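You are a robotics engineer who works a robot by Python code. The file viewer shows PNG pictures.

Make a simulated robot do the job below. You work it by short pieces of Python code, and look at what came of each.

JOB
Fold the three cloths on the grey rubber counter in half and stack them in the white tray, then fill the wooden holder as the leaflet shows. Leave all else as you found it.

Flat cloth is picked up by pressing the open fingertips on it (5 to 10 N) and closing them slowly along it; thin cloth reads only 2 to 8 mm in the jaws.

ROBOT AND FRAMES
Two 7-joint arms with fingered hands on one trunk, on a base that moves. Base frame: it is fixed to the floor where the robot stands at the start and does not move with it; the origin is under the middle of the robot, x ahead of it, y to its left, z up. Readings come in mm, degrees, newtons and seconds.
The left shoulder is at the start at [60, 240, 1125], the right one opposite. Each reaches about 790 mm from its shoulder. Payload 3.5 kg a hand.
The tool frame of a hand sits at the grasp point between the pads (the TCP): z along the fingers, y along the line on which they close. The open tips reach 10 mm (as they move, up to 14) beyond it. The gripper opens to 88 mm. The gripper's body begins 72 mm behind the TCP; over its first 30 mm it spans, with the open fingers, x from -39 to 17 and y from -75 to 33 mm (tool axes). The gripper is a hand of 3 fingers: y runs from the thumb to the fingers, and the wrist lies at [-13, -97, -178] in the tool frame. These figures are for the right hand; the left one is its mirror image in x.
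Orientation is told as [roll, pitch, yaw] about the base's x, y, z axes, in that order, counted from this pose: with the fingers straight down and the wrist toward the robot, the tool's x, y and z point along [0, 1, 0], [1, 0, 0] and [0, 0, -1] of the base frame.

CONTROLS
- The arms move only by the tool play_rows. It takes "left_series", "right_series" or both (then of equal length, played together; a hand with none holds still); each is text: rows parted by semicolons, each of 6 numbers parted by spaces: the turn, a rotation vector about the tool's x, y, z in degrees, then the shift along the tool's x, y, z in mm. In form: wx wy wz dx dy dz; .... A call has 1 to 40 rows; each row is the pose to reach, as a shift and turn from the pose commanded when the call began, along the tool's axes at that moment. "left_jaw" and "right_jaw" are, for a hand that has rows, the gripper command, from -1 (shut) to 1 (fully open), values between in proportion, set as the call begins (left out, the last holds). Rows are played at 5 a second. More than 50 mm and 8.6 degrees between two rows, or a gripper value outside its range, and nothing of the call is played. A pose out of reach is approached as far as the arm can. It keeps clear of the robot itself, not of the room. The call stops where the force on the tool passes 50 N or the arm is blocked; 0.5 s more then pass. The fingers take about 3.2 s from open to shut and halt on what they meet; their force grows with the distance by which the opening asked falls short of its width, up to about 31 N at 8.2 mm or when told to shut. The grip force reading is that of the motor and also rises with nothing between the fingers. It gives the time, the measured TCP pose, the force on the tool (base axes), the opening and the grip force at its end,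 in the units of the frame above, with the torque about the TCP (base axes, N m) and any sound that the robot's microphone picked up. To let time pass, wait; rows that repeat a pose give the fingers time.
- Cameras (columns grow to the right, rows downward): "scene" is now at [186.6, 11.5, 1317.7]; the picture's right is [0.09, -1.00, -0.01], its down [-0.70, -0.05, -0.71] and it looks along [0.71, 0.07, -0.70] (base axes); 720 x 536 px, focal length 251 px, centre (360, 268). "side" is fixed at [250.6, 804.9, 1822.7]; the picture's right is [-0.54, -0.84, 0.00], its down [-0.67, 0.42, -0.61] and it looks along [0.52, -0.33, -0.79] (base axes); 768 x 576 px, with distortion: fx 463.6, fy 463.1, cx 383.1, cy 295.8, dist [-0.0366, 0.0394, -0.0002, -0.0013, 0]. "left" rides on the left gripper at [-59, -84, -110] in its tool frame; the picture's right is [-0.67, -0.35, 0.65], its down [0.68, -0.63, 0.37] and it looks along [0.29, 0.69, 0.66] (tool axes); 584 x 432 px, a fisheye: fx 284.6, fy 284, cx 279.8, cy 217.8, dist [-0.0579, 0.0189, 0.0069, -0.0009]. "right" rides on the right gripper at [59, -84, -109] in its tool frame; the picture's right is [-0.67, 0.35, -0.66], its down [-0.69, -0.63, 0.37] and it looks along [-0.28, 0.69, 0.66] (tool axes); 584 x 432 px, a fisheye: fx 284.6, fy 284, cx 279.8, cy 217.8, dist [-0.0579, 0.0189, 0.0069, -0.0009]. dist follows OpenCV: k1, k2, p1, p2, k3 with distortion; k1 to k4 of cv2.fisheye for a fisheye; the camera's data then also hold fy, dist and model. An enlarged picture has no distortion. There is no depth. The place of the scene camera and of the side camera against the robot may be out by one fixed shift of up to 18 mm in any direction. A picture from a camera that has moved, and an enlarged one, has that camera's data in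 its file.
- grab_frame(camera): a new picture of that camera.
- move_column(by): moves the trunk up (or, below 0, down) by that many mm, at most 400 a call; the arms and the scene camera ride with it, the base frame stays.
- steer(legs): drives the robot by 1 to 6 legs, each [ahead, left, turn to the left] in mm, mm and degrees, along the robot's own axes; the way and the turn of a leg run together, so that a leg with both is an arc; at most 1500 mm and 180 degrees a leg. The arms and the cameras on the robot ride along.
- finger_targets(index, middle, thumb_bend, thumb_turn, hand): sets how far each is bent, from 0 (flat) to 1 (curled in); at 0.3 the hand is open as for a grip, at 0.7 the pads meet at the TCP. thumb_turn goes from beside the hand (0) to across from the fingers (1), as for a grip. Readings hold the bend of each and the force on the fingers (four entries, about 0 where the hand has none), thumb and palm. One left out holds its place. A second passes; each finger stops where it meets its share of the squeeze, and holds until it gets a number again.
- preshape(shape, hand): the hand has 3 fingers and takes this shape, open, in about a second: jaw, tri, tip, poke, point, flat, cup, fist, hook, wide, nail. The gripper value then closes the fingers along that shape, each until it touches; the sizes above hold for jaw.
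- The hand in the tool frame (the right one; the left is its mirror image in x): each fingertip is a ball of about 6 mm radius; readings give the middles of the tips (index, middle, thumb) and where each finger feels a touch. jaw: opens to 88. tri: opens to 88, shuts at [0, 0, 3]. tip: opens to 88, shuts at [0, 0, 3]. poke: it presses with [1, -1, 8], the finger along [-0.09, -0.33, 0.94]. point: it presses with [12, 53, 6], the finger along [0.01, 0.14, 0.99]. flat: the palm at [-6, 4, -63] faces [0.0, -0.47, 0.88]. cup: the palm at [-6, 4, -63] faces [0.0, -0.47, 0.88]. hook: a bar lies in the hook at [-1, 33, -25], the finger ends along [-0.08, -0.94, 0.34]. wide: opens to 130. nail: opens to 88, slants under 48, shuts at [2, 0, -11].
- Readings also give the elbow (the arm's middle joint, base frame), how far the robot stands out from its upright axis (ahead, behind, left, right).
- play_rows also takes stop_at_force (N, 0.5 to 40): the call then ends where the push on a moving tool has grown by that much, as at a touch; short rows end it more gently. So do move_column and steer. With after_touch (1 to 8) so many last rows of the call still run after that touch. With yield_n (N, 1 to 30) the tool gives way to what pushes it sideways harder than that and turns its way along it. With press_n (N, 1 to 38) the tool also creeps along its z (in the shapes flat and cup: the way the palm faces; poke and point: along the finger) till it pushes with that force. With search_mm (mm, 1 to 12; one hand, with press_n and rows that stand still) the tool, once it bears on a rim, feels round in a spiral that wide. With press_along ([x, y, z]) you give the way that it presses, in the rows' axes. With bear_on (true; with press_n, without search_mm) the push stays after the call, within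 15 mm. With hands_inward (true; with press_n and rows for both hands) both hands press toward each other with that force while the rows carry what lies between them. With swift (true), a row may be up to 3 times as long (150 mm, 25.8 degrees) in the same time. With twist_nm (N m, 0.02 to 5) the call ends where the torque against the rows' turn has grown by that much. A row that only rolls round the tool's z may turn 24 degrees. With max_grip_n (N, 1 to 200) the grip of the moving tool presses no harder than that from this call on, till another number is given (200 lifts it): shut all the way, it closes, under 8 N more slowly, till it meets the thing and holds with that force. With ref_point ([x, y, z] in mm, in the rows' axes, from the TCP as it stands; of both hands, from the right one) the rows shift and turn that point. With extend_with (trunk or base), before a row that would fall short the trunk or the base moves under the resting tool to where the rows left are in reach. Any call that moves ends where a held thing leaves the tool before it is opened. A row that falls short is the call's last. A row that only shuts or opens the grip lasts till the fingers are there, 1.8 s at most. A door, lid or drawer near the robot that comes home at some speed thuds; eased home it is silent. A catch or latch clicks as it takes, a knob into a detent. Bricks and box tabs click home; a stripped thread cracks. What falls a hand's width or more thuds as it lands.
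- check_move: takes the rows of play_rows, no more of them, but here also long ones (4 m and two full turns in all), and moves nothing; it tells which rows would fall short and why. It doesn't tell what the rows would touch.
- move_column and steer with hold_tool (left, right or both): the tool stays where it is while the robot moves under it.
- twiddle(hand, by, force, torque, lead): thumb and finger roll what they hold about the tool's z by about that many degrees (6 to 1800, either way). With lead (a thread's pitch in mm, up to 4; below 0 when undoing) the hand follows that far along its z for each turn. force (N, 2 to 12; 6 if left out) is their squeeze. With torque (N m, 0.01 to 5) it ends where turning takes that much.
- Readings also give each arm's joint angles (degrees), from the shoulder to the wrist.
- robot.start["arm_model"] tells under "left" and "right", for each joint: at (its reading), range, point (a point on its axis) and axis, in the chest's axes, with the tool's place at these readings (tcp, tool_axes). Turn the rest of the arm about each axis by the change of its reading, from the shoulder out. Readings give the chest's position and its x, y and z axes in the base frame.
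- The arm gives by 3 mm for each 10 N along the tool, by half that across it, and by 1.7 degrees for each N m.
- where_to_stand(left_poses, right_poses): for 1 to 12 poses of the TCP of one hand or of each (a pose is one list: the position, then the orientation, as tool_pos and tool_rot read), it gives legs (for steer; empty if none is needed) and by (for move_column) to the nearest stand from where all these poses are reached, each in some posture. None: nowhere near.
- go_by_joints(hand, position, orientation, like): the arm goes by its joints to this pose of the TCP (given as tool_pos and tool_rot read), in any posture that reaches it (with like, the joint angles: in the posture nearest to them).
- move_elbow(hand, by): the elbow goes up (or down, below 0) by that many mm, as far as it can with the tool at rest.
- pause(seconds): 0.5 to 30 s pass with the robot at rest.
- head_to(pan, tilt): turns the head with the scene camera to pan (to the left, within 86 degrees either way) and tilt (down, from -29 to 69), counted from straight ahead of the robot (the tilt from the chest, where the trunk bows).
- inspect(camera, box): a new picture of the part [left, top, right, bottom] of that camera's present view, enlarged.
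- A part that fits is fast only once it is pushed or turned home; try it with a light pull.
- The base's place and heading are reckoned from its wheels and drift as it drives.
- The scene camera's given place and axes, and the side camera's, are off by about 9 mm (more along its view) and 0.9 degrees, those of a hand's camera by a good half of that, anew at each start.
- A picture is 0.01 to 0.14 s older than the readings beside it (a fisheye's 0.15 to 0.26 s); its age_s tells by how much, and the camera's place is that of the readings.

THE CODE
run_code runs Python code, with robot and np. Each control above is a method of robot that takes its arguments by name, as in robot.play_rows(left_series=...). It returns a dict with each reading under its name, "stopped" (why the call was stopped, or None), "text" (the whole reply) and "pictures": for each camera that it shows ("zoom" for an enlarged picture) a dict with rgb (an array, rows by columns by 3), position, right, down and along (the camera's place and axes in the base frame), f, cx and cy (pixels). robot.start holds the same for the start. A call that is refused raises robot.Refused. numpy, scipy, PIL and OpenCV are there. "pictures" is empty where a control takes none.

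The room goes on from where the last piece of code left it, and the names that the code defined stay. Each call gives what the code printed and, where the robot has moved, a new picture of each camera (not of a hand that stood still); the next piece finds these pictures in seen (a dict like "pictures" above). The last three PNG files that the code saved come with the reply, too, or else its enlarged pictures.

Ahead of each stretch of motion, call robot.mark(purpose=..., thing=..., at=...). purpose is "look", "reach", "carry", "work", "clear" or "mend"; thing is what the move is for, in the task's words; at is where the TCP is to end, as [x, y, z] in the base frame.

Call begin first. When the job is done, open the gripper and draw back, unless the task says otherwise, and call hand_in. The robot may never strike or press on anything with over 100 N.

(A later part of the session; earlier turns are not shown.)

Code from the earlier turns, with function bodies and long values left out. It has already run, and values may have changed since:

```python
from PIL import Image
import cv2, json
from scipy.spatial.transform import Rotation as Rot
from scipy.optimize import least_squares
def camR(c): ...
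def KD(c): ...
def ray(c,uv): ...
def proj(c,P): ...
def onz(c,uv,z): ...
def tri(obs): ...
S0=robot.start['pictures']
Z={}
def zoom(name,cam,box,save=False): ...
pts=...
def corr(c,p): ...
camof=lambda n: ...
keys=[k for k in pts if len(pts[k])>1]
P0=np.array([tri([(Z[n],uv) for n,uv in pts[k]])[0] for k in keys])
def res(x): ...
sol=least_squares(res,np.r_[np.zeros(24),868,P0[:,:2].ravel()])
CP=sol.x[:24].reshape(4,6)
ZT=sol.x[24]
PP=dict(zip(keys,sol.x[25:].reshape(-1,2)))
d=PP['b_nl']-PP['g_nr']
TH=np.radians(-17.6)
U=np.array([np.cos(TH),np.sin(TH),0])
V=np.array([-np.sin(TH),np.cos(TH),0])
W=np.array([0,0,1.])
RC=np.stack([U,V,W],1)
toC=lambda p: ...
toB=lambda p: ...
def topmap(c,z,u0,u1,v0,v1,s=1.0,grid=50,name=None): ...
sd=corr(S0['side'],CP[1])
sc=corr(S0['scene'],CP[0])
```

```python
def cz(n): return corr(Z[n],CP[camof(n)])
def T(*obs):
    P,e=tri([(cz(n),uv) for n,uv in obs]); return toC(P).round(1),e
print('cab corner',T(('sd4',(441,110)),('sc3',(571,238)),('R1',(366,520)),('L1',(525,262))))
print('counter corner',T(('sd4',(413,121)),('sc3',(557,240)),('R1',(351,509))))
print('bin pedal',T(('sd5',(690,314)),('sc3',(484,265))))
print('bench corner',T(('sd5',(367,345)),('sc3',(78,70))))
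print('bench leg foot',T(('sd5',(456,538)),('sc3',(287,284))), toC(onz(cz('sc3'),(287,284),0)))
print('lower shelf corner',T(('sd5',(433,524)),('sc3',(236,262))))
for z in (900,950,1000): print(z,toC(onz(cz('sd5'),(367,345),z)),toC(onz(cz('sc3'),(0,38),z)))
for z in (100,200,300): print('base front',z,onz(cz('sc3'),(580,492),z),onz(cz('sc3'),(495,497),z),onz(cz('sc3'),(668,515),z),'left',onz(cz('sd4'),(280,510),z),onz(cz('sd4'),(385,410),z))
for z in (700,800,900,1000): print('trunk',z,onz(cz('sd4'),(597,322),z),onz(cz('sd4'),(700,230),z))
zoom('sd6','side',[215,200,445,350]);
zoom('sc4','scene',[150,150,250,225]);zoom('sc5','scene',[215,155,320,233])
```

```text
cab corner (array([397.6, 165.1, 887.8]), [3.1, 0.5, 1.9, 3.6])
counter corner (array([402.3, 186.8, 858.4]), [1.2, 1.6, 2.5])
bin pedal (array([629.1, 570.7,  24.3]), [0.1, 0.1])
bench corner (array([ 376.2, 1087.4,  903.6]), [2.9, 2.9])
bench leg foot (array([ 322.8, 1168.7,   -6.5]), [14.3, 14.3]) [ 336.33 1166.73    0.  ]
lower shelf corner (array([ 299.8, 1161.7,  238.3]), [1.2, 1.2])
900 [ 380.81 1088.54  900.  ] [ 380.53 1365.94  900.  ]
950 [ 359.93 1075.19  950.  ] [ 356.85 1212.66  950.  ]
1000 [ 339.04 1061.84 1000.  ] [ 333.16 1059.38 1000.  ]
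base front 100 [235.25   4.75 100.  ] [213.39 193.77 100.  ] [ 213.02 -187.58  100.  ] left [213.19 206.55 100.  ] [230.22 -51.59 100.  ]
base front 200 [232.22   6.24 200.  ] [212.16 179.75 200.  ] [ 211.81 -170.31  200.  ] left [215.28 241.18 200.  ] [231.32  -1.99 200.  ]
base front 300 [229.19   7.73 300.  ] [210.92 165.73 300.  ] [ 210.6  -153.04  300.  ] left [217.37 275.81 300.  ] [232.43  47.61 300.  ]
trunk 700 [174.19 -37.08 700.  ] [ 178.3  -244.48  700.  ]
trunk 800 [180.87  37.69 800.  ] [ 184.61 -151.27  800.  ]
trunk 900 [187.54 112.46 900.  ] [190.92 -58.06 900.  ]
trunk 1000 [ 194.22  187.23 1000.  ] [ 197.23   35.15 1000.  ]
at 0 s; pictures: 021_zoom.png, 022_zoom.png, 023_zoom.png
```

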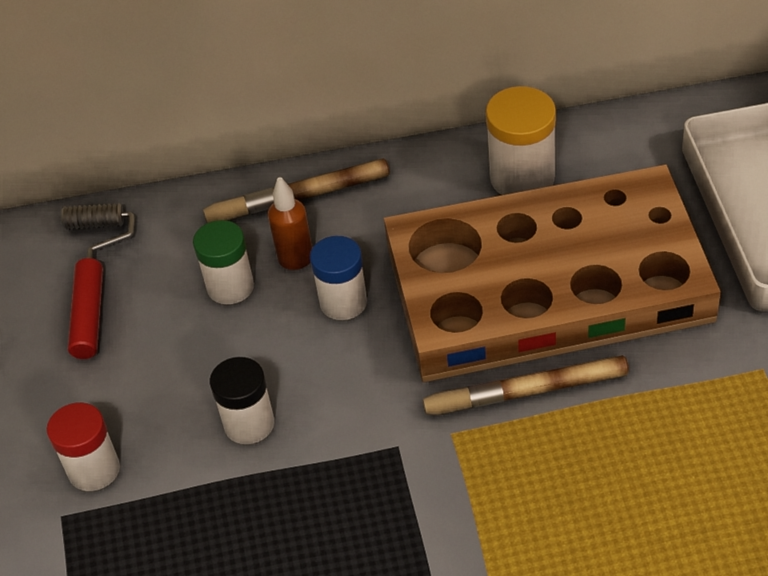

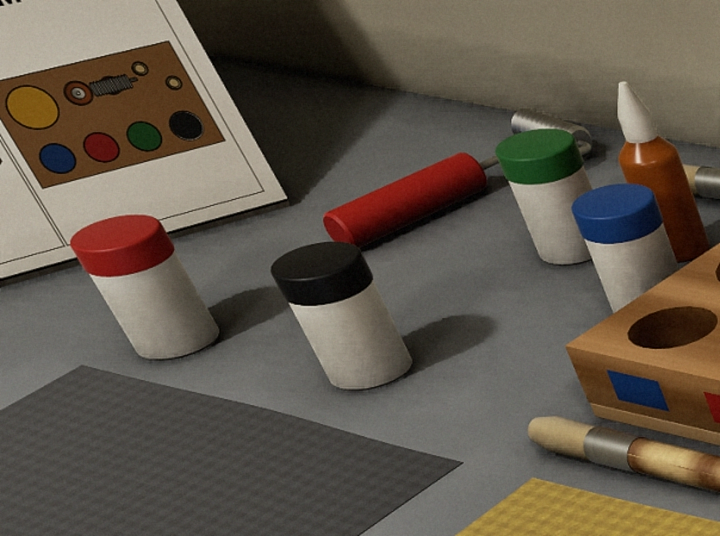

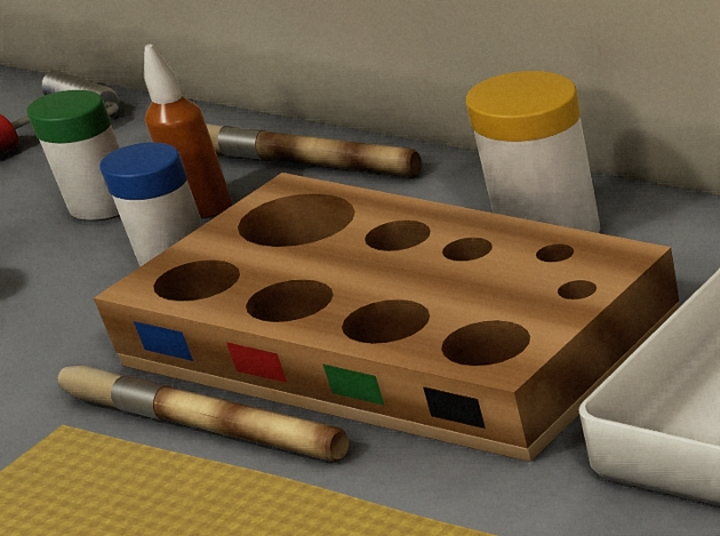

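```python
O={}
for k,a,b,n in [('hole_y',(445,245),(296,220),'sc5'),('hole_bot',(516,227),(397,235),'sc5'),('hole_rol',(566,218),(467,249),'sc5'),('hole_b1',(615,197),(555,253),'sc5'),('hole_b2',(660,215),(577,289),'sc5'),
 ('hole_blue',(456,312),(196,280),'sc5'),('hole_red',(527,297),(289,301),'sc5'),('hole_green',(596,284),(385,322),'sc5'),('hole_black',(664,270),(486,343),'sc5'),
 ('h_fl',(385,217),(283,173),'sc5'),('h_fr',(667,166),(671,248),'sc5'),('h_nl',(417,345),(94,299),'sc5'),('h_nr',(720,290),(515,392),'sc5'),
 ('yjar',(521,110),(522,92),'sc5'),('blue',(337,257),(140,158),'sc5'),('green',(220,241),(65,104),'sc5'),('bot_tip',(280,179),(150,46),'sc5'),
 ('black',(238,379),(317,261),'sc4'),('red',(76,424),(116,233),'sc4'),('rol_end',(83,352),(339,228),'sc4'),('rol_top',(90,262),(474,170),'sc4'),
 ('br1_tip',(426,406),(60,378),'sc5'),('br1_end',(627,366),(339,444),'sc5'),('br2_end',(387,169),(415,163),'sc5')]:
    O[k],e=T(('sd6',a),(n,b)); print(k,O[k],e)
for k,a,b in [('t_fl',(150,118),(352,55)),('t_fr',(409,71),(622,101)),('t_nl',(203,248),(264,141)),('t_nr',(485,191),(575,210))]:
    O[k],e=T(('sd2',a),('sc1',b)); print(k,O[k],e)
print(toC(onz(cz('sd6'),(206,214),874)), toC(onz(cz('sd6'),(62,215),874)),toC(onz(cz('sd6'),(122,212),874)),toC(onz(cz('sd6'),(132,232),874)))
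for k,a,b in [('hole_y',(409,248),(482,242)),('hole_bot',(497,228),(537,226)),('hole_rol',(552,218),(582,217)),('hole_b1',(604,198),(627,197)),('hole_blue',(431,313),(483,311)),('yjar',(487,112),(556,108)),('blue',(311,258),(363,256))]:
    z=O[k][2]; print(k,np.linalg.norm(onz(cz('sd6'),a,z)-onz(cz('sd6'),b,z)))
```

```text
hole_y [825.2 735.5 902.3] [0.7, 0.7]
hole_bot [829.8 675.8 902.3] [0.7, 0.7]
hole_rol [830.  633.9 901.7] [0.3, 0.3]
hole_b1 [841.9 589.3 902.1] [0.6, 0.6]
hole_b2 [813.4 559.1 902.3] [0.2, 0.2]
hole_blue [754.9 741.2 902.5] [0.3, 0.3]
hole_red [754.9 684.6 902.6] [0.9, 0.9]
hole_green [754.8 628.9 902.2] [0.6, 0.6]
hole_black [755.7 572.9 901.9] [0.4, 0.4]
h_fl [867.3 776.8 902.6] [0.9, 0.9]
h_fr [866.6 537.1 901.6] [0.0, 0.0]
h_nl [726.6 777.5 902.8] [3.3, 3.3]
h_nr [724.4 536.5 902. ] [0.6, 0.6]
yjar [919.4 649.1 943.9] [0.1, 0.1]
blue [817.  821.6 924. ] [1.0, 1.0]
green [856.6 908.4 924.1] [0.6, 0.6]
bot_tip [878.1 853.  956.2] [0.6, 0.6]
black [716.6 911.3 923.7] [0.3, 0.3]
red [ 704.2 1029.1  924.2] [0.3, 0.3]
rol_end [ 812.7 1029.5  876.6] [1.1, 1.1]
rol_top [ 902.4 1018.5  876.4] [2.3, 2.3]
br1_tip [690.5 779.7 876.6] [1.0, 1.0]
br1_end [693.6 620.  872.6] [0.7, 0.7]
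br2_end [953.7 762.4 871.6] [0.3, 0.3]
t_fl [915.1 504.6 899.4] [1.7, 1.7]
t_fr [913.  196.7 902.4] [0.3, 0.3]
t_nl [726.6 506.1 896.5] [1.0, 1.0]
t_nr [726.6 194.1 896.6] [1.6, 1.6]
[937.52 920.16 874.  ] [ 967.46 1038.23  874.  ] [958.   988.79 874.  ] [932.69 982.43 874.  ]
hole_y 58.73260794851749
hole_bot 32.471066202269
hole_rol 24.479858242741603
hole_b1 18.98434143825495
hole_blue 40.32028366966824
yjar 57.13461536930969
blue 40.50962946083191
at 0 s; pictures: none, as the robot has not moved
```

```python
R0=np.array([[0,1,0],[1,0,0],[0,0,-1.]]).T
def rpy2R(r): return Rot.from_euler('xyz',r,degrees=True).as_matrix()@R0
def R2rpy(R): return Rot.from_matrix(R@R0.T).as_euler('xyz',degrees=True)
def RCt(roll=0,pitch=0,yaw=0): return RC@rpy2R([roll,pitch,yaw])   # counter-frame rpy -> base R
ST=dict(robot.start)
def upd(r):
    global ST
    ST.update({k:v for k,v in r.items() if k!='pictures'}); return r
def pose(h): return np.array(ST[h+'_tool_pos'],float),rpy2R(ST[h+'_tool_rot'])
AM=robot.start['arm_model']
def fk(h,q):
    m=AM[h]; R=np.eye(3); t=np.zeros(3); pts=[]; axs=[]
    for i in range(7):
        p=np.array(m['point'][i]);a=np.array(m['axis'][i]);a=a/np.linalg.norm(a)
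        pts.append(R@p+t); axs.append(R@a)
        Ri=Rot.from_rotvec(a*np.radians(q[i]-m['at'][i])).as_matrix()
        t=R@(p-Ri@p)+t; R=R@Ri
    return R@np.array(m['tcp'])+t, R@np.array(m['tool_axes']).T, np.array(pts),np.array(axs)
def P6(p,R): return [float(x) for x in list(p)+list(R2rpy(R))]
def wts(L=None,Rr=None):
    kw={}
    if L: kw['left_poses']=[P6(toB(p),R) for p,R in L]
    if Rr: kw['right_poses']=[P6(toB(p),R) for p,R in Rr]
    r=robot.where_to_stand(**kw); return r
r=wts([((545,445,875),RCt()),((875,445,885),RCt())],[((545,255,875),RCt()),((875,255,885),RCt())]); print(r['text'])
r=wts([((545,445,875),RCt()),((800,445,885),RCt())],[((545,255,875),RCt()),((800,255,885),RCt())]); print(r['text'])
r=wts([((880,1021,876),RCt(0,0,90))]); print(r['text'])
r=wts(None,[((945,830,873),RCt(0,0,0))]); print(r['text'])
print('shelf',tri([(sc,(392,123)),(sd,(560,172))]),toC(tri([(sc,(392,123)),(sd,(560,172))])[0]))
print('handle',toC(tri([(sc,(488,421)),(sd,(680,381))])[0]),toC(tri([(sc,(485,402)),(sd,(690,346))])[0]))
```

```text
legs: [[375.0, 300.0, 0.0], [0.0, 0.0, -15.0]]
by: 100.0
legs: [[225.0, 225.0, 0.0], [0.0, 0.0, -15.0]]
by: -100.0
legs: [[525.0, 525.0, 0.0], [0.0, 0.0, -15.0]]
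by: 0.0
legs: [[525.0, 675.0, 0.0]]
by: 0.0
shelf (array([ 778.63,    3.14, 1165.42]), [3.3, 3.3]) [ 741.23  238.43 1165.42]
handle [ 406.53 -115.56  657.07] [409.29 -70.03 806.39]
at 0 s; pictures: scene, side
```

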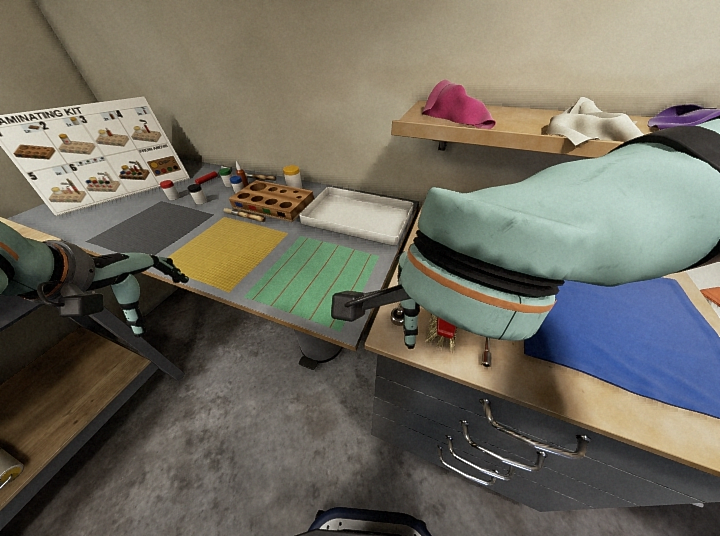

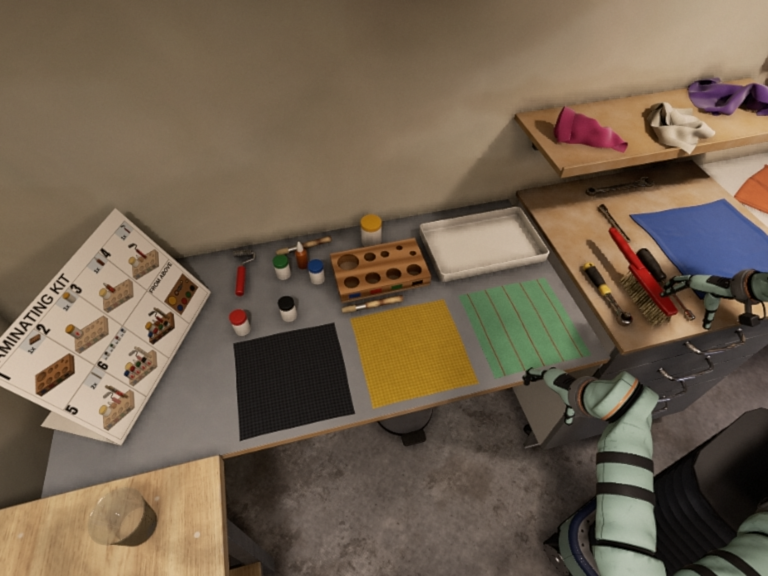

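```python
for z in (875,):
  for x in (680,700,720,740,760,780,800,820,850,880):
    r=robot.where_to_stand(right_poses=[[x,-240,z,0,0,0]]); print(z,x,r['text'].replace('\n',' '))
zoom('sc6','scene',[370,70,520,182]); zoom('sd7','side',[490,90,650,210]); zoom('R2','right',[370,10,510,150])
```

```text
875 680 legs: [] by: -100.0
875 700 legs: [[75.0, 0.0, 0.0]] by: 0.0
875 720 legs: [] by: -200.0
875 740 legs: [[75.0, 0.0, 0.0]] by: -100.0
875 760 legs: [[75.0, 0.0, 0.0]] by: -100.0
875 780 legs: [[75.0, 0.0, 0.0]] by: -200.0
875 800 legs: [[75.0, 0.0, 0.0]] by: -200.0
875 820 legs: [[150.0, 75.0, 0.0]] by: -100.0
875 850 legs: [[75.0, -75.0, 0.0], [0.0, 0.0, 15.0]] by: -200.0
875 880 legs: [[75.0, -75.0, 0.0], [0.0, 0.0, 30.0]] by: -200.0
at 0 s; pictures: scene, side, 039_zoom.png, 040_zoom.png, 041_zoom.png
```

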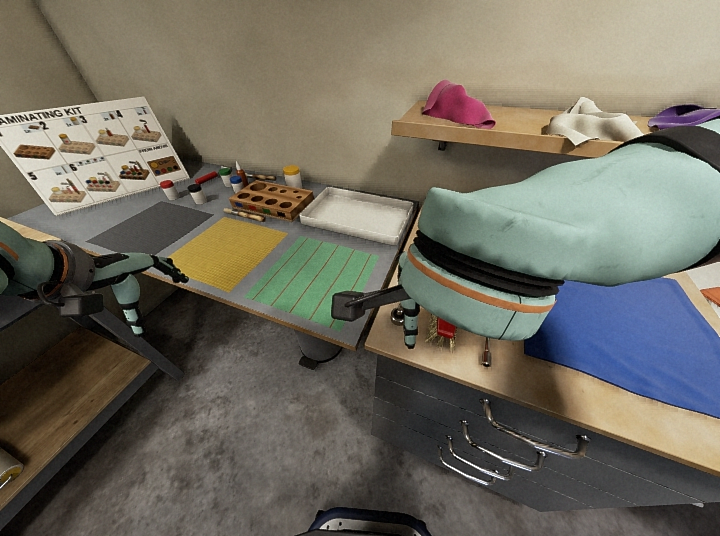

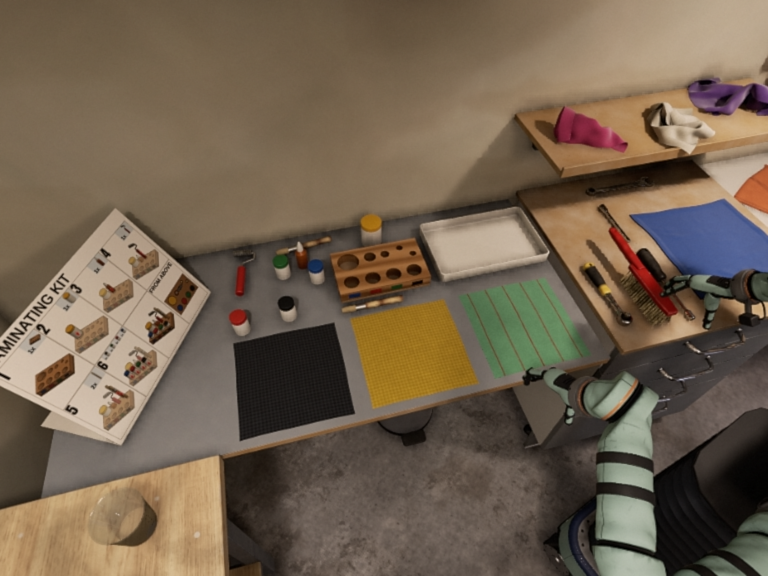

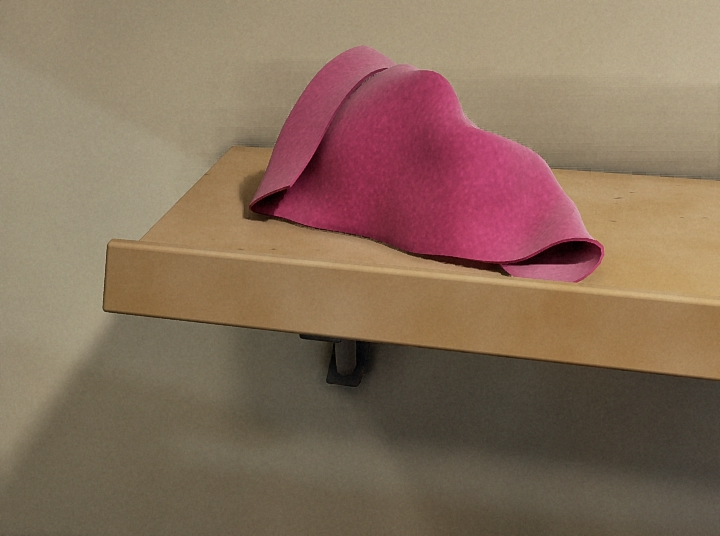

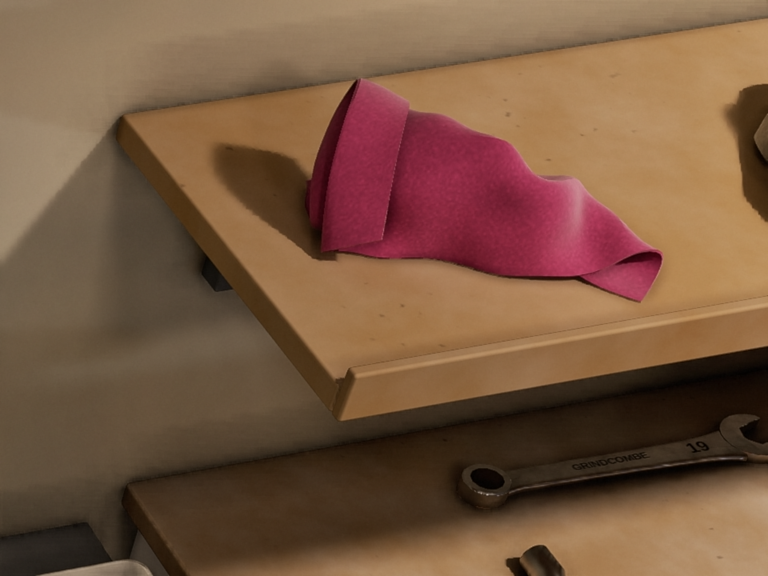

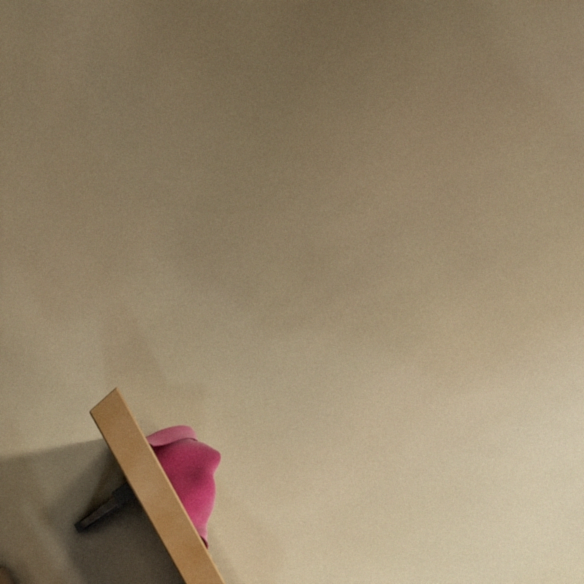

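```python
print(T(('sc6',(104,311)),('sd7',(342,420)),('R2',(90,412))),T(('sc6',(108,241)),('sd7',(352,371)),('R2',(115,388))),T(('sc6',(232,147)),('sd7',(122,115))))
def rowstr(h,poses,base=None):
    p0,Rb=base if base is not None else pose(h); out=[]
    for p,R in poses:
        w=Rot.from_matrix(Rb.T@R).as_rotvec(degrees=True); d=Rb.T@(np.array(p)-p0)
        out.append(' '.join('%.2f'%x for x in [*w,*d]))
    return '; '.join(out)
for pitch in (0,-20,-40):
    ps=[(np.array([x,240,885.]),rpy2R([0,pitch,0])) for x in range(560,900,20)]
    r=robot.check_move(left_series=rowstr('left',ps)); print(pitch,r['text'])
print(rpy2R([0,-20,0]))
```

```text
Traceback (most recent call last):
  File "code13", line 2, in <module>
    print(T(('sc6',(104,311)),('sd7',(342,420)),('R2',(90,412))),T(('sc6',(108,241)),('sd7',(352,371)),('R2',(115,388))),T(('sc6',(232,147)),('sd7',(122,115))))
          ~^^^^^^^^^^^^^^^^^^^^^^^^^^^^^^^^^^^^^^^^^^^^^^^^^^^^^
  File "code9", line 4, in T
    P,e=tri([(cz(n),uv) for n,uv in obs]); return toC(P).round(1),e
              ~~^^^
  File "code9", line 2, in cz
    def cz(n): return corr(Z[n],CP[camof(n)])
                                   ~~~~~^^^
  File "code6", line 17, in <lambda>
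    camof=lambda n:{'sc':0,'sd':1,'L1':2,'R1':3}[n[:2]]
                   ~~~~~~~~~~~~~~~~~~~~~~~~~~~~~^^^^^^^
KeyError: 'R2'
at 0 s; pictures: none, as the robot has not moved
```

```python
camof=lambda n: 2 if n[0]=='L' else 3 if n[0]=='R' else {'sc':0,'sd':1}[n[:2]]
print(T(('sc6',(104,311)),('sd7',(342,420)),('R2',(90,412))),T(('sc6',(108,241)),('sd7',(352,371)),('R2',(115,388))),T(('sc6',(232,147)),('sd7',(122,115))))
def rowstr(h,poses,base=None):
    p0,Rb=base if base is not None else pose(h); out=[]
    for p,R in poses:
        w=Rot.from_matrix(Rb.T@R).as_rotvec(degrees=True); d=Rb.T@(np.array(p)-p0)
        out.append(' '.join('%.2f'%x for x in [*w,*d]))
    return '; '.join(out)
for pitch in (0,-20,-40):
    ps=[(np.array([x,240,885.]),rpy2R([0,pitch,0])) for x in range(560,900,20)]
    r=robot.check_move(left_series=rowstr('left',ps)); print(pitch,r['text'])
print(rpy2R([0,-20,0]))
```

```text
(array([ 734.9,  234.5, 1149.3]), [1.6, 0.5, 1.3]) (array([ 738.6,  236.1, 1175.1]), [1.4, 0.6, 1.1]) (array([ 994. ,  236.3, 1161.4]), [0.7, 0.7])
0 left hand would fall short: row 12, 13, 14, 15, 16, 17 (row 12: the arm is stretched; short by 17.0 mm and 0.0 degrees; no clear posture reaches the last pose from here; it does with the base 100.0 mm ahead and 0.0 to the left and the trunk moved by -150.0; with extend_with the robot looks for a place from which the rows are in reach)
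left fingertips at the last pose, as now bent (base frame): [[928.0, 235.0, 885.0], [929.0, 249.0, 884.0], [829.0, 240.0, 886.0]]
-20 left hand would fall short: row 14, 15, 16, 17 (row 14: the arm is stretched; short by 9.0 mm and 0.0 degrees; the last pose is in reach with the trunk moved by -150.0 mm; with extend_with the robot looks for a place from which the rows are in reach)
left fingertips at the last pose, as now bent (base frame): [[925.0, 235.0, 902.0], [927.0, 249.0, 901.0], [832.0, 240.0, 869.0]]
-40 left hand would fall short: row 15, 16, 17 (row 15: the arm is stretched; short by 9.0 mm and 0.0 degrees; the last pose is in reach with the trunk moved by -150.0 mm; with extend_with the robot looks for a place from which the rows are in reach)
left fingertips at the last pose, as now bent (base frame): [[918.0, 235.0, 917.0], [919.0, 249.0, 917.0], [841.0, 240.0, 854.0]]
[[ 0.    0.94  0.34]
 [ 1.    0.    0.  ]
 [ 0.    0.34 -0.94]]
at 0 s; pictures: scene, side
```

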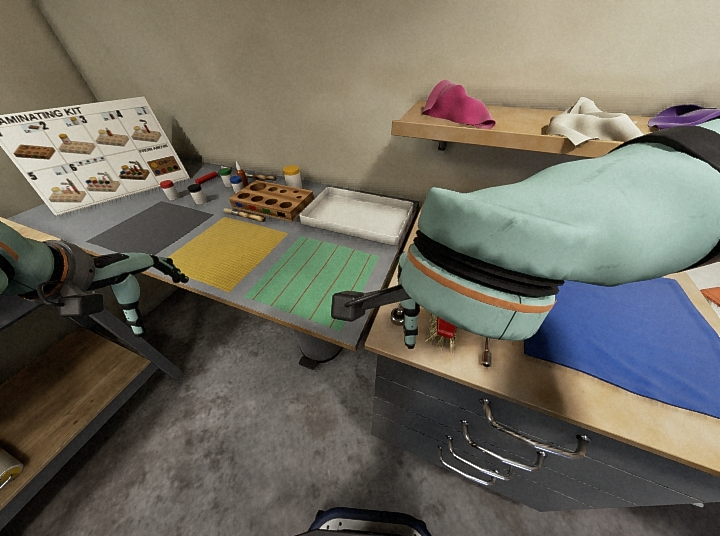

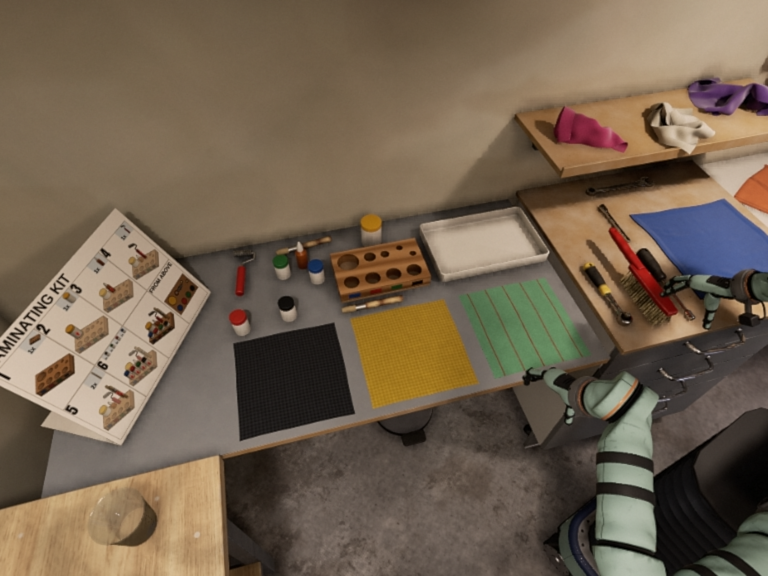

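```python
def leg_to(uv,head_rel=0.):
    x,y,hd=ST['robot x, y, heading']; t=toB([uv[0],uv[1],0])[:2]-[x,y]
    h=np.radians(hd); d=np.array([[np.cos(h),np.sin(h)],[-np.sin(h),np.cos(h)]])@t
    th=TH+np.radians(head_rel)-h
    if abs(th)>1e-4: d=np.linalg.solve(np.array([[np.sin(th),-(1-np.cos(th))],[1-np.cos(th),np.sin(th)]])/th,d)
    return [float(d[0]),float(d[1]),float(np.degrees(th))]
def show(r=None):
    if r is not None: print('stopped:',r.get('stopped'))
    for h in ('left','right'):
        p,R=pose(h); print(h,'C',toC(p).round(1),'rpyC',R2rpy(RC.T@R).round(1),'F',toC(ST[h+'_wrist_force']).round(1),'w',ST[h+'_width'],'g',ST[h+'_grip_force'],'elb',toC(ST[h+'_elbow']).round(0),'q',ST[h+'_joint angles'])
    x,y,hd=ST['robot x, y, heading']; print('base',toC([x,y,0])[:2].round(1),round(hd-np.degrees(TH),1),'chest',toC(ST['chest position']).round(0),'t',ST['time'])
leg=leg_to((155,440)); print(leg)
robot.mark(purpose='reach',thing='green cloth',at=[float(x) for x in toB([545,350,875])])
r=upd(robot.steer(legs=[leg])); show(r); print(r['text'])
```

```text
[219.4079493649259, 413.1107022725567, -17.700000000000003]
stopped: None
left C [ 561.6  787.7 1014.1] rpyC [0.  0.  0.3] F [0.7 0.7 0.2] w 87.5 g 0.1 elb [ 246.  983. 1143.] q [7.4, 92.3, 16.4, 133.0, 99.7, -87.1, 73.6]
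right C [ 553.6  420.6 1047.5] rpyC [0.1 0.  0.5] F [ 2.6 -0.1 -0.7] w 87.8 g 0.1 elb [ 489.  129. 1287.] q [120.7, 48.7, -82.9, 128.7, -135.9, 103.3, -104.2]
base [153.2 443.6] 0.4 chest [ 171.  442. 1131.] t 2.9
time: 2.9
left_tool_pos: [773.5, 581.0, 1014.1]
left_tool_rot: [0.0, 0.0, -17.3]
left_wrist_force: [0.9, 0.5, 0.2]
left_ft_torque: [-0.05, 0.2, -0.08]
left_width: 87.5
left_grip_force: 0.1
left_shape: jaw
left_bend: [0.3, 0.3, 0.3, 0.97]
left_finger forces: [0.0, 0.0, 0.0, 0.0, 0.1, 0.0]
left_fingertips: [[-4.7, 48.5, 1.0], [8.8, 50.3, 2.8], [0.3, -49.7, 0.7]]
left_joint angles: [7.4, 92.3, 16.4, 133.0, 99.7, -87.1, 73.6]
left_elbow: [532.0, 863.0, 1143.0]
right_tool_pos: [654.9, 233.5, 1047.5]
right_tool_rot: [0.1, 0.0, -17.1]
right_wrist_force: [2.4, -0.9, -0.7]
right_ft_torque: [0.27, 0.24, -0.19]
right_width: 87.8
right_grip_force: 0.1
right_shape: jaw
right_bend: [0.3, 0.3, 0.3, 0.97]
right_finger forces: [0.0, 0.0, 0.1, 0.1, 0.1, 0.1]
right_fingertips: [[4.8, 49.3, 2.1], [-9.5, 49.6, 3.3], [-0.2, -49.2, 1.0]]
right_joint angles: [120.7, 48.7, -82.9, 128.7, -135.9, 103.3, -104.2]
right_elbow: [505.0, -25.0, 1287.0]
trunk travel left (down, up): [-209.0, 246.0]
robot x, y, heading: [280.2, 376.5, -17.2]
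stands out: [480.0, 260.0, 600.0, 380.0]
chest position: [296.4, 369.6, 1130.9]
chest axes: [[0.9431, -0.2908, -0.1615], [0.2948, 0.9556, 0.0008], [0.1541, -0.0484, 0.9869]]
head pan, tilt: [5.0, 35.1]
at 3 s; pictures: scene, right, left, side
```

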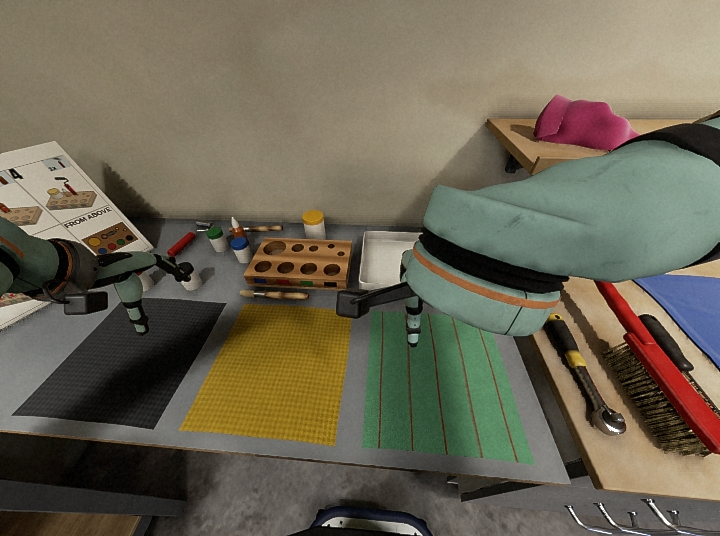

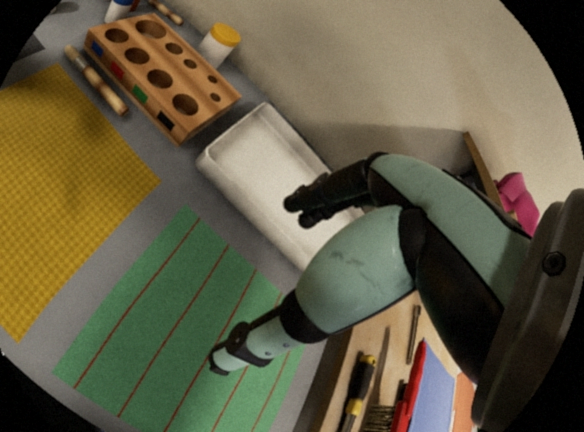

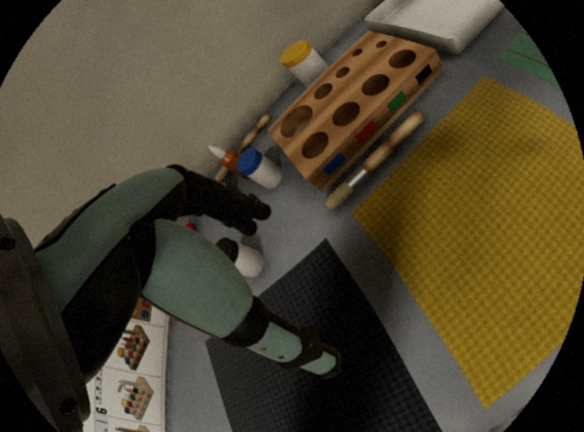

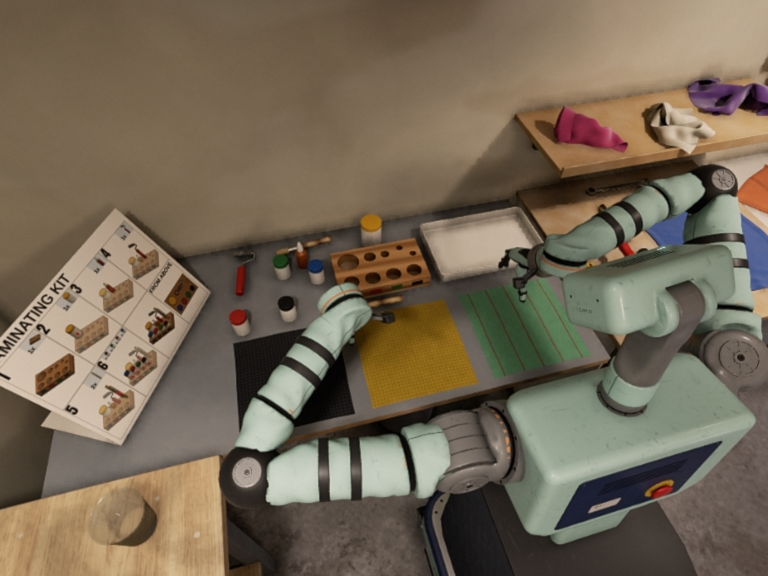

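```python
from scipy.ndimage import map_coordinates, gaussian_filter
FR=[]  # frames: dict(cam,stand,c)
CI={'scene':0,'side':1,'left':2,'right':3}
DR={0:np.zeros(3)}; STAND=1; DR[1]=np.zeros(3)
SPOS={0:np.zeros(2),1:np.array(ST['robot x, y, heading'][:2])}
def drift_T(d,s):  # told -> world(true)
    R=Rot.from_euler('z',d[2],degrees=True).as_matrix(); c=np.r_[SPOS[s],0]
    return R, c-R@c+np.r_[d[:2],0]
def wcam(c,cam,stand=None,cp=None,dr=None):
    stand=STAND if stand is None else stand
    cp=CP if cp is None else cp; dr=DR if dr is None else dr
    d=corr(c,cp[CI[cam]])
    if cam!='side':
        R,t=drift_T(dr[stand],stand)
        d['position']=R@d['position']+t
        for k in ('right','down','along'): d[k]=R@d[k]
    return d
def samp(c,Pc,img=None):
    q=proj(c,toB(Pc.reshape(-1,3))); im=c['rgb'].astype(np.float32) if img is None else img
    return np.stack([map_coordinates(im[...,k],[q[:,1],q[:,0]],order=1,mode='nearest') for k in range(3)],-1).reshape(*Pc.shape[:-1],3)
def det_circle(c,P,r,search=8,sign=1,ang=None):
    s=4; n=int((r+search+6)*s); g=np.arange(-n,n+1)/s
    UU,VV=np.meshgrid(g,g,indexing='ij'); im=samp(c,np.stack([UU+P[0],VV+P[1],UU*0+P[2]],-1))
    I=gaussian_filter(np.log(im.sum(-1)+20),2.)
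    a=np.linspace(0,2*np.pi,48,endpoint=False); ca,sa=np.cos(a),np.sin(a)
    f=lambda u,v:map_coordinates(I,[(u*s+n),(v*s+n)],order=1,mode='nearest')
    gg=np.arange(-search,search+.1,.5); A,B=np.meshgrid(gg,gg,indexing='ij')
    sc_=sign*(f(A[...,None]+(r+1.2)*ca,B[...,None]+(r+1.2)*sa)-f(A[...,None]+(r-1.2)*ca,B[...,None]+(r-1.2)*sa))
    sc_=np.clip(sc_,-.1,.35).mean(-1); i=np.unravel_index(sc_.argmax(),sc_.shape); cu,cv=A[i],B[i]
    I2=gaussian_filter(im.sum(-1),1.5); f2=lambda u,v:map_coordinates(I2,[(u*s+n),(v*s+n)],order=1,mode='nearest')
    rr=np.arange(r-2.5,r+2.5,.1); pr=f2(cu+rr[None]*ca[:,None],cv+rr[None]*sa[:,None]); d=sign*np.gradient(pr,axis=1)
    w=np.clip(d-0.6*d.max(1,keepdims=True),0,None)+1e-9; re=(w*rr).sum(1)/w.sum(1)
    E=np.stack([cu+re*ca,cv+re*sa],1)
    so=least_squares(lambda x:np.hypot(E[:,0]-x[0],E[:,1]-x[1])-x[2],[cu,cv,r],loss='soft_l1',f_scale=.3)
    return np.array([P[0]+so.x[0],P[1]+so.x[1],P[2]]),so.x[2],float(sc_.max()),float(np.median(abs(so.fun)))
HR={'hole_y':29.3,'hole_bot':16.2,'hole_rol':12.3,'hole_b1':9.5,'hole_b2':9.5,'hole_blue':20.2,'hole_red':20.2,'hole_green':20.2,'hole_black':20.2}
P1={k:seen[k] for k in seen}
ims=[]
for cam in ('scene','left','right'):
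    c=wcam(P1[cam],cam); ims.append(topmap(c,865,380,1000,180,1100,0.75,50))
    for k in HR: print(cam,k,*[np.round(x,2) for x in det_circle(c,O[k],HR[k],12)])
Image.fromarray(np.vstack([np.hstack(ims[:2]),np.hstack([ims[2],topmap(wcam(S0['side'],'side'),865,380,1000,180,1100,0.75,50)])])).save('m.png')
```

```text
scene hole_y [831.24 734.39 902.3 ] 29.11 0.3 0.3
scene hole_bot [835.1  674.22 902.3 ] 16.1 0.35 0.32
scene hole_rol [835.57 632.72 901.7 ] 11.83 0.35 0.32
scene hole_b1 [847.56 588.18 902.1 ] 9.01 0.35 0.27
scene hole_b2 [819.03 558.35 902.3 ] 8.93 0.35 0.23
scene hole_blue [760.94 739.96 902.5 ] 20.0 0.35 0.28
scene hole_red [760.45 683.87 902.6 ] 20.15 0.35 0.25
scene hole_green [761.08 628.19 902.2 ] 20.07 0.35 0.36
scene hole_black [761.27 572.14 901.9 ] 19.99 0.35 0.28
left hole_y [829.57 731.7  902.3 ] 29.65 0.26 0.35
left hole_bot [833.92 670.84 902.3 ] 16.13 0.34 0.17
left hole_rol [834.54 628.01 901.7 ] 12.11 0.34 0.16
left hole_b1 [846.25 583.56 902.1 ] 8.99 0.35 0.13
left hole_b2 [817.14 553.51 902.3 ] 8.9 0.34 0.13
left hole_blue [758.11 737.58 902.5 ] 20.35 0.35 0.13
left hole_red [757.77 680.75 902.6 ] 20.21 0.35 0.11
left hole_green [758.19 624.03 902.2 ] 20.18 0.35 0.17
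left hole_black [758.46 567.36 901.9 ] 20.11 0.35 0.13
right hole_y [827.71 734.78 902.3 ] 29.19 0.26 0.23
right hole_bot [831.74 673.9  902.3 ] 15.99 0.33 0.14
right hole_rol [832.51 632.   901.7 ] 11.92 0.34 0.09
right hole_b1 [844.28 587.39 902.1 ] 8.94 0.34 0.14
right hole_b2 [815.37 556.67 902.3 ] 8.96 0.34 0.14
right hole_blue [756.21 739.94 902.5 ] 20.06 0.35 0.15
right hole_red [755.84 683.26 902.6 ] 19.99 0.35 0.11
right hole_green [756.38 627.03 902.2 ] 20.04 0.35 0.16
right hole_black [756.67 570.77 901.9 ] 20.13 0.34 0.17
at 3 s; pictures: m.png
```

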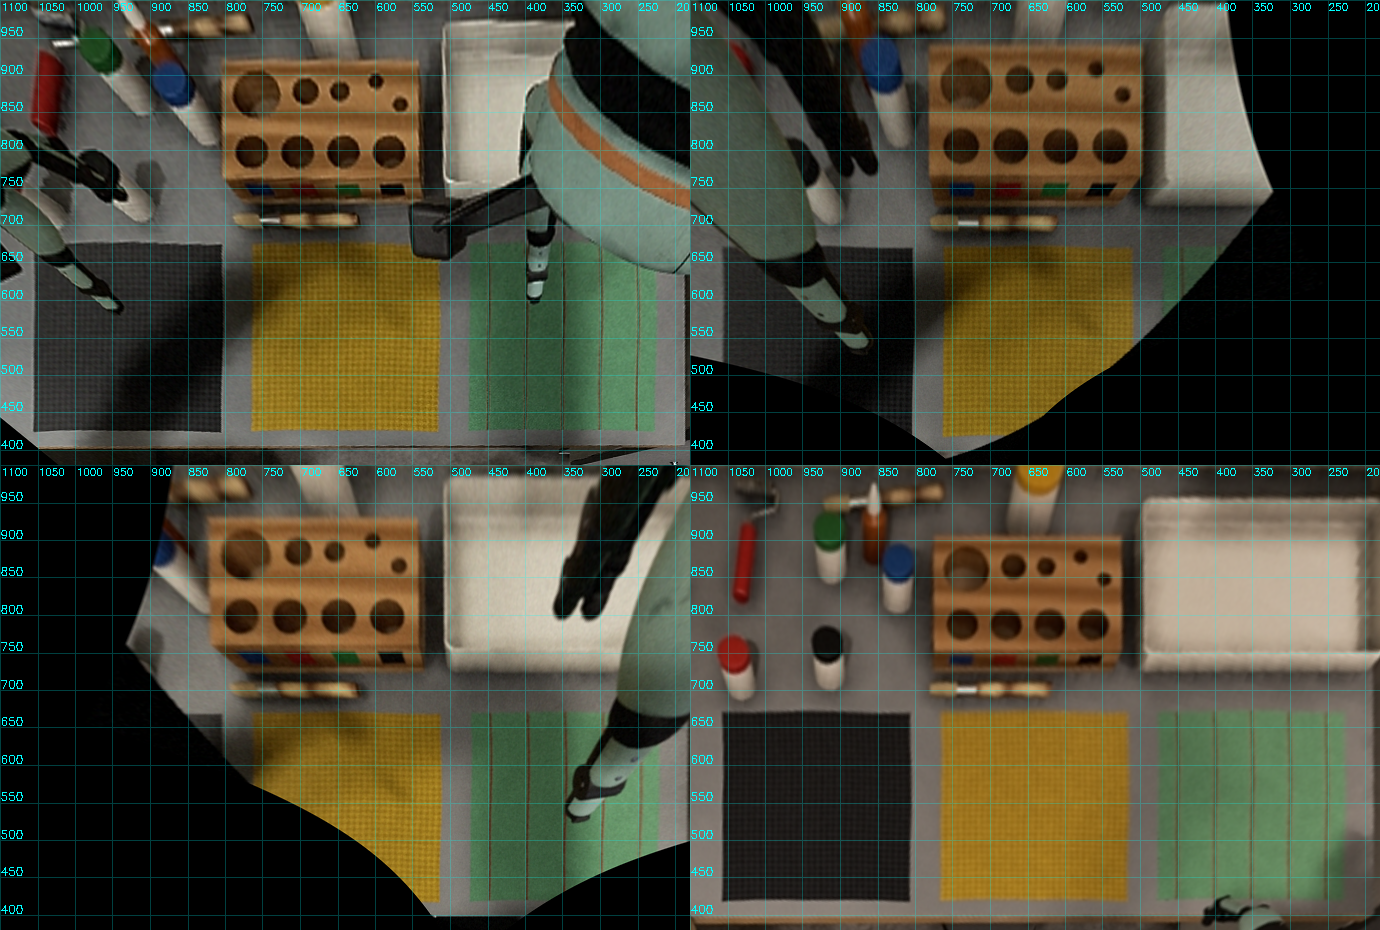

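```python
def det_corner(c,P,su,sv,search=10):
    t=np.arange(8,32,1.5); x=np.arange(-search,search+.01,.25); res_=[]; q=[]
    for ax,s_al in ((0,sv),(1,su)):
        G=np.zeros((len(t),len(x),3)); G[...,2]=P[2]
        G[...,ax]=P[ax]+x[None]; G[...,1-ax]=P[1-ax]+s_al*t[:,None]
        im=samp(c,G); im=gaussian_filter(im,(1.,3.,0)); d=np.linalg.norm(np.gradient(im,axis=1),axis=2)
        m=d.mean(0); k=m.argmax(); win=abs(x-x[k])<3.5; d=d*win
        w=np.clip(d-.6*d.max(1,keepdims=True),0,None)+1e-9; e=(w*x).sum(1)/w.sum(1)
        res_.append(np.median(e)); q.append(float(np.std(e))); q.append(float(m[k]/np.median(m)))
    return np.array([P[0]+res_[0],P[1]+res_[1],P[2]]),q
LM={k:np.array(O[k],float) for k in HR}
for k in PP: LM[k]=toC([*PP[k],865.])
LM['b_nr']=np.array([419,806,865.])
def sgn(k): return (1 if k[2]=='n' else -1),(1 if k[3]=='r' else -1)
OBS=[]
def inview(c,P,m=6):
    q=proj(c,toB(P)); h,w=c['rgb'].shape[:2]
    return m<q[0]<w-m and m<q[1]<h-m and (toB(P)-c['position'])@c['along']>0
def add_frame(c,cam,keys,stand=None,sig=0.5,search=10,verbose=True):
    stand=STAND if stand is None else stand; w=wcam(c,cam,stand); out=[]
    for k in keys:
        if not inview(w,LM[k]): continue
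        if k in HR:
            P,r,s,e=det_circle(w,LM[k],HR[k],search); ok=s>.2 and e<.6 and abs(r-HR[k])<1.2
        else:
            P,q=det_corner(w,LM[k],*sgn(k),search); ok=q[0]<.7 and q[2]<.7 and q[1]>2.5 and q[3]>2.5
        if ok: OBS.append(dict(c={a:b for a,b in c.items() if a!='rgb'},cam=cam,stand=stand,k=k,uv=proj(w,toB(P)),sig=sig*(1 if k in HR else 1.5))); out.append((k,(P-LM[k])[:2].round(1).tolist()))
    if verbose: print(cam,out)
HK=list(HR); CK=[k for k in LM if k not in HR]
HR.update(hole_y=29.3,hole_bot=16,hole_rol=12,hole_b1=9,hole_b2=9,hole_blue=20,hole_red=20,hole_green=20,hole_black=20)
add_frame(Z['sd6'],'side',HK,0,1.0); add_frame(Z['sd3'],'side',CK,0,0.7)
add_frame(Z['sc5'],'scene',HK,0,1.5); add_frame(Z['sc1'],'scene',['g_fl','g_nl','g_fr','y_fr','y_nr'],0,1.0); add_frame(Z['sc2'],'scene',['y_fl','b_fr','b_fl','b_nl'],0,1.0)
add_frame(S0['right'],'right',['g_fl','g_nl','g_fr','g_nr','y_nr','y_fr'],0); add_frame(S0['left'],'left',['g_fl','g_nl','g_fr','g_nr','y_nr','y_fr'],0)
add_frame(P1['scene'],'scene',HK+['g_fl','g_nl','g_nr','y_nr','y_nl','y_fl','b_fr','b_nr','b_nl'],1,.3)
add_frame(P1['right'],'right',HK+['g_fl','g_nl','y_nr','y_fr','y_fl'],1,.3)
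add_frame(P1['left'],'left',HK+['g_fl','y_fr','y_fl','y_nl','b_fr'],1,.3)
ZH=902.; ZT=865.; EXTRA=[]
def BA(verbose=True):
    global CP,ZH,ZT
    ks=sorted({o['k'] for o in OBS}); sts=sorted(s for s in DR if s>0)
    x0=np.r_[CP.ravel(),ZT,ZH,np.array([DR[s] for s in sts]).ravel(),np.array([LM[k][:2] for k in ks]).ravel()]
    groups={}
    for o in OBS: groups.setdefault((o['cam'],o['stand'],tuple(o['c']['position']),tuple(o['c']['along']),o['c']['f'],o['c']['cx']),[]).append(o)
    def un(x):
        cp=x[:24].reshape(4,6); dr={0:np.zeros(3)}; dr.update(dict(zip(sts,x[26:26+3*len(sts)].reshape(-1,3))))
        L={k:np.r_[p,x[25] if k in HR else x[24]] for k,p in zip(ks,x[26+3*len(sts):].reshape(-1,2))}
        return cp,dr,L
    def f(x):
        cp,dr,L=un(x); r=[]
        for g in groups.values():
            w=wcam(g[0]['c'],g[0]['cam'],g[0]['stand'],cp,dr)
            r.append(((np.atleast_2d(proj(w,toB(np.array([L[o['k']] for o in g]))))-[o['uv'] for o in g])/np.array([o['sig'] for o in g])[:,None]).ravel())
        for i,(s,a) in enumerate([(11,.6),(11,.6),(3,.35),(3,.35)]): r+= [cp[i,:3]/s,cp[i,3:]/a]
        for s in sts: r.append((dr[s]-dr[s-1])/[6,6,.6])
        for e in EXTRA: r.append(np.atleast_1d(e(cp,dr,L,x[24],x[25])))
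        return np.concatenate(r)
    so=least_squares(f,x0,loss='soft_l1',f_scale=2,x_scale='jac',max_nfev=60)
    cp,dr,L=un(so.x); CP=cp.copy(); DR.update(dr); LM.update(L); ZT,ZH=so.x[24:26]
    if verbose:
        C=np.linalg.inv(so.jac.T@so.jac); sg=np.sqrt(np.diag(C))
        print('rms',np.sqrt(np.mean(so.fun**2)).round(2),'ZT',ZT.round(1),'ZH',ZH.round(1),sg[24:26]); print(CP); print(sg[12:24]); print({s:DR[s].round(2) for s in sts})
BA()
for k in LM: print(k,LM[k].round(1))
```

```text
side [('hole_y', [1.0, 0.1]), ('hole_bot', [0.5, -0.3]), ('hole_rol', [0.8, -0.6]), ('hole_b1', [0.5, 0.1]), ('hole_b2', [0.6, 0.3]), ('hole_blue', [0.8, -0.1]), ('hole_red', [0.6, 0.4]), ('hole_green', [1.0, 0.1]), ('hole_black', [0.3, -0.0])]
side [('g_fl', [1.8, 1.4]), ('g_nl', [-0.5, 2.1]), ('y_fr', [1.1, -0.3]), ('y_nr', [0.4, 0.4]), ('y_fl', [1.0, 0.9]), ('b_fr', [1.1, 0.7]), ('b_fl', [0.9, -0.2]), ('b_nl', [0.2, -0.4]), ('g_fr', [1.3, 2.4]), ('g_nr', [-0.2, 0.9]), ('y_nl', [1.0, 0.8]), ('b_nr', [-0.8, 1.1])]
scene [('hole_y', [-0.5, -0.1]), ('hole_bot', [-1.1, -0.6]), ('hole_rol', [-0.4, 0.0]), ('hole_b1', [-0.9, 0.0]), ('hole_b2', [-0.7, -0.2]), ('hole_blue', [-0.3, -0.4]), ('hole_red', [-0.5, -0.1]), ('hole_green', [0.2, 0.1]), ('hole_black', [-0.3, 0.3])]
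scene [('g_fl', [1.2, 1.1]), ('g_nl', [-0.0, 1.5]), ('g_fr', [0.7, 0.6]), ('y_fr', [1.0, -1.0]), ('y_nr', [1.2, -0.2])]
scene [('y_fl', [1.1, 1.4]), ('b_fr', [0.9, 0.1]), ('b_fl', [0.6, 0.5]), ('b_nl', [1.1, 1.2])]
right [('g_nr', [-1.7, -0.4])]
left [('g_nl', [-0.9, 1.8]), ('g_nr', [0.7, -1.8]), ('y_nr', [0.5, 0.4])]
scene [('hole_y', [6.0, -1.1]), ('hole_bot', [5.3, -1.6]), ('hole_rol', [5.5, -1.2]), ('hole_b1', [5.6, -1.1]), ('hole_b2', [5.5, -0.9]), ('hole_blue', [6.0, -1.2]), ('hole_red', [5.5, -0.7]), ('hole_green', [6.3, -0.7]), ('hole_black', [5.6, -0.7]), ('g_fl', [7.1, -0.9]), ('g_nl', [6.0, 0.7]), ('g_nr', [6.2, -0.5]), ('y_nr', [7.0, -0.4]), ('y_nl', [7.5, -0.2]), ('b_fr', [6.0, -1.0]), ('b_nr', [5.9, -0.2]), ('b_nl', [6.7, -1.5])]
right [('hole_y', [2.5, -0.7]), ('hole_bot', [1.9, -1.9]), ('hole_rol', [2.5, -1.9]), ('hole_b1', [2.3, -2.0]), ('hole_b2', [1.9, -2.5]), ('hole_blue', [1.2, -1.3]), ('hole_red', [0.9, -1.3]), ('hole_green', [1.6, -1.9]), ('hole_black', [1.0, -2.1]), ('g_fl', [0.5, -1.9]), ('g_nl', [-1.6, -1.2]), ('y_fr', [0.4, -3.7]), ('y_fl', [0.4, -1.5])]
left [('hole_y', [4.4, -3.8]), ('hole_bot', [4.1, -5.0]), ('hole_rol', [4.5, -5.9]), ('hole_b1', [4.2, -5.9]), ('hole_b2', [3.8, -5.6]), ('hole_blue', [3.2, -3.6]), ('hole_red', [2.8, -3.9]), ('hole_green', [3.4, -4.9]), ('hole_black', [2.8, -5.5]), ('y_fr', [2.1, -5.9]), ('y_fl', [1.8, -2.3]), ('y_nl', [0.0, -1.8]), ('b_fr', [1.9, -2.2])]
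rms 0.42 ZT 867.7 ZH 905.8 [3.36 3.18]
[[-10.15  -4.77   1.61   0.11   0.65   0.51]
 [ -0.18   0.91  -1.83   0.16  -0.46  -0.18]
 [  0.8    1.17  -0.41  -0.04  -0.06  -0.35]
 [  1.44  -0.08   0.77  -0.48   0.     0.02]]
[2.22 2.35 2.19 0.2  0.2  0.18 2.33 2.32 2.17 0.22 0.2  0.18]
{1: array([-2.38,  0.63,  0.09])}
hole_y [821.8 732.3 905.8]
hole_bot [826.1 672.4 905.8]
hole_rol [826.  630.5 905.8]
hole_b1 [838.3 586.5 905.8]
hole_b2 [810.2 556.5 905.8]
hole_blue [751.4 737.9 905.8]
hole_red [751.4 681.9 905.8]
hole_green [751.6 626.1 905.8]
hole_black [751.8 570.3 905.8]
g_fl [667.3 472.5 867.7]
g_nl [418.3 474.1 867.7]
y_fr [665.9 513.7 867.7]
y_nr [416.8 515.  867.7]
y_fl [666.8 761.7 867.7]
b_fr [665.3 803.  867.7]
b_fl [ 666.3 1052.4  867.7]
b_nl [ 416.7 1052.3  867.7]
g_fr [667.  223.6 867.7]
g_nr [417.8 226.7 867.7]
y_nl [417.6 762.5 867.7]
b_nr [416.2 803.2 867.7]
at 3 s; pictures: none, as the robot has not moved
```

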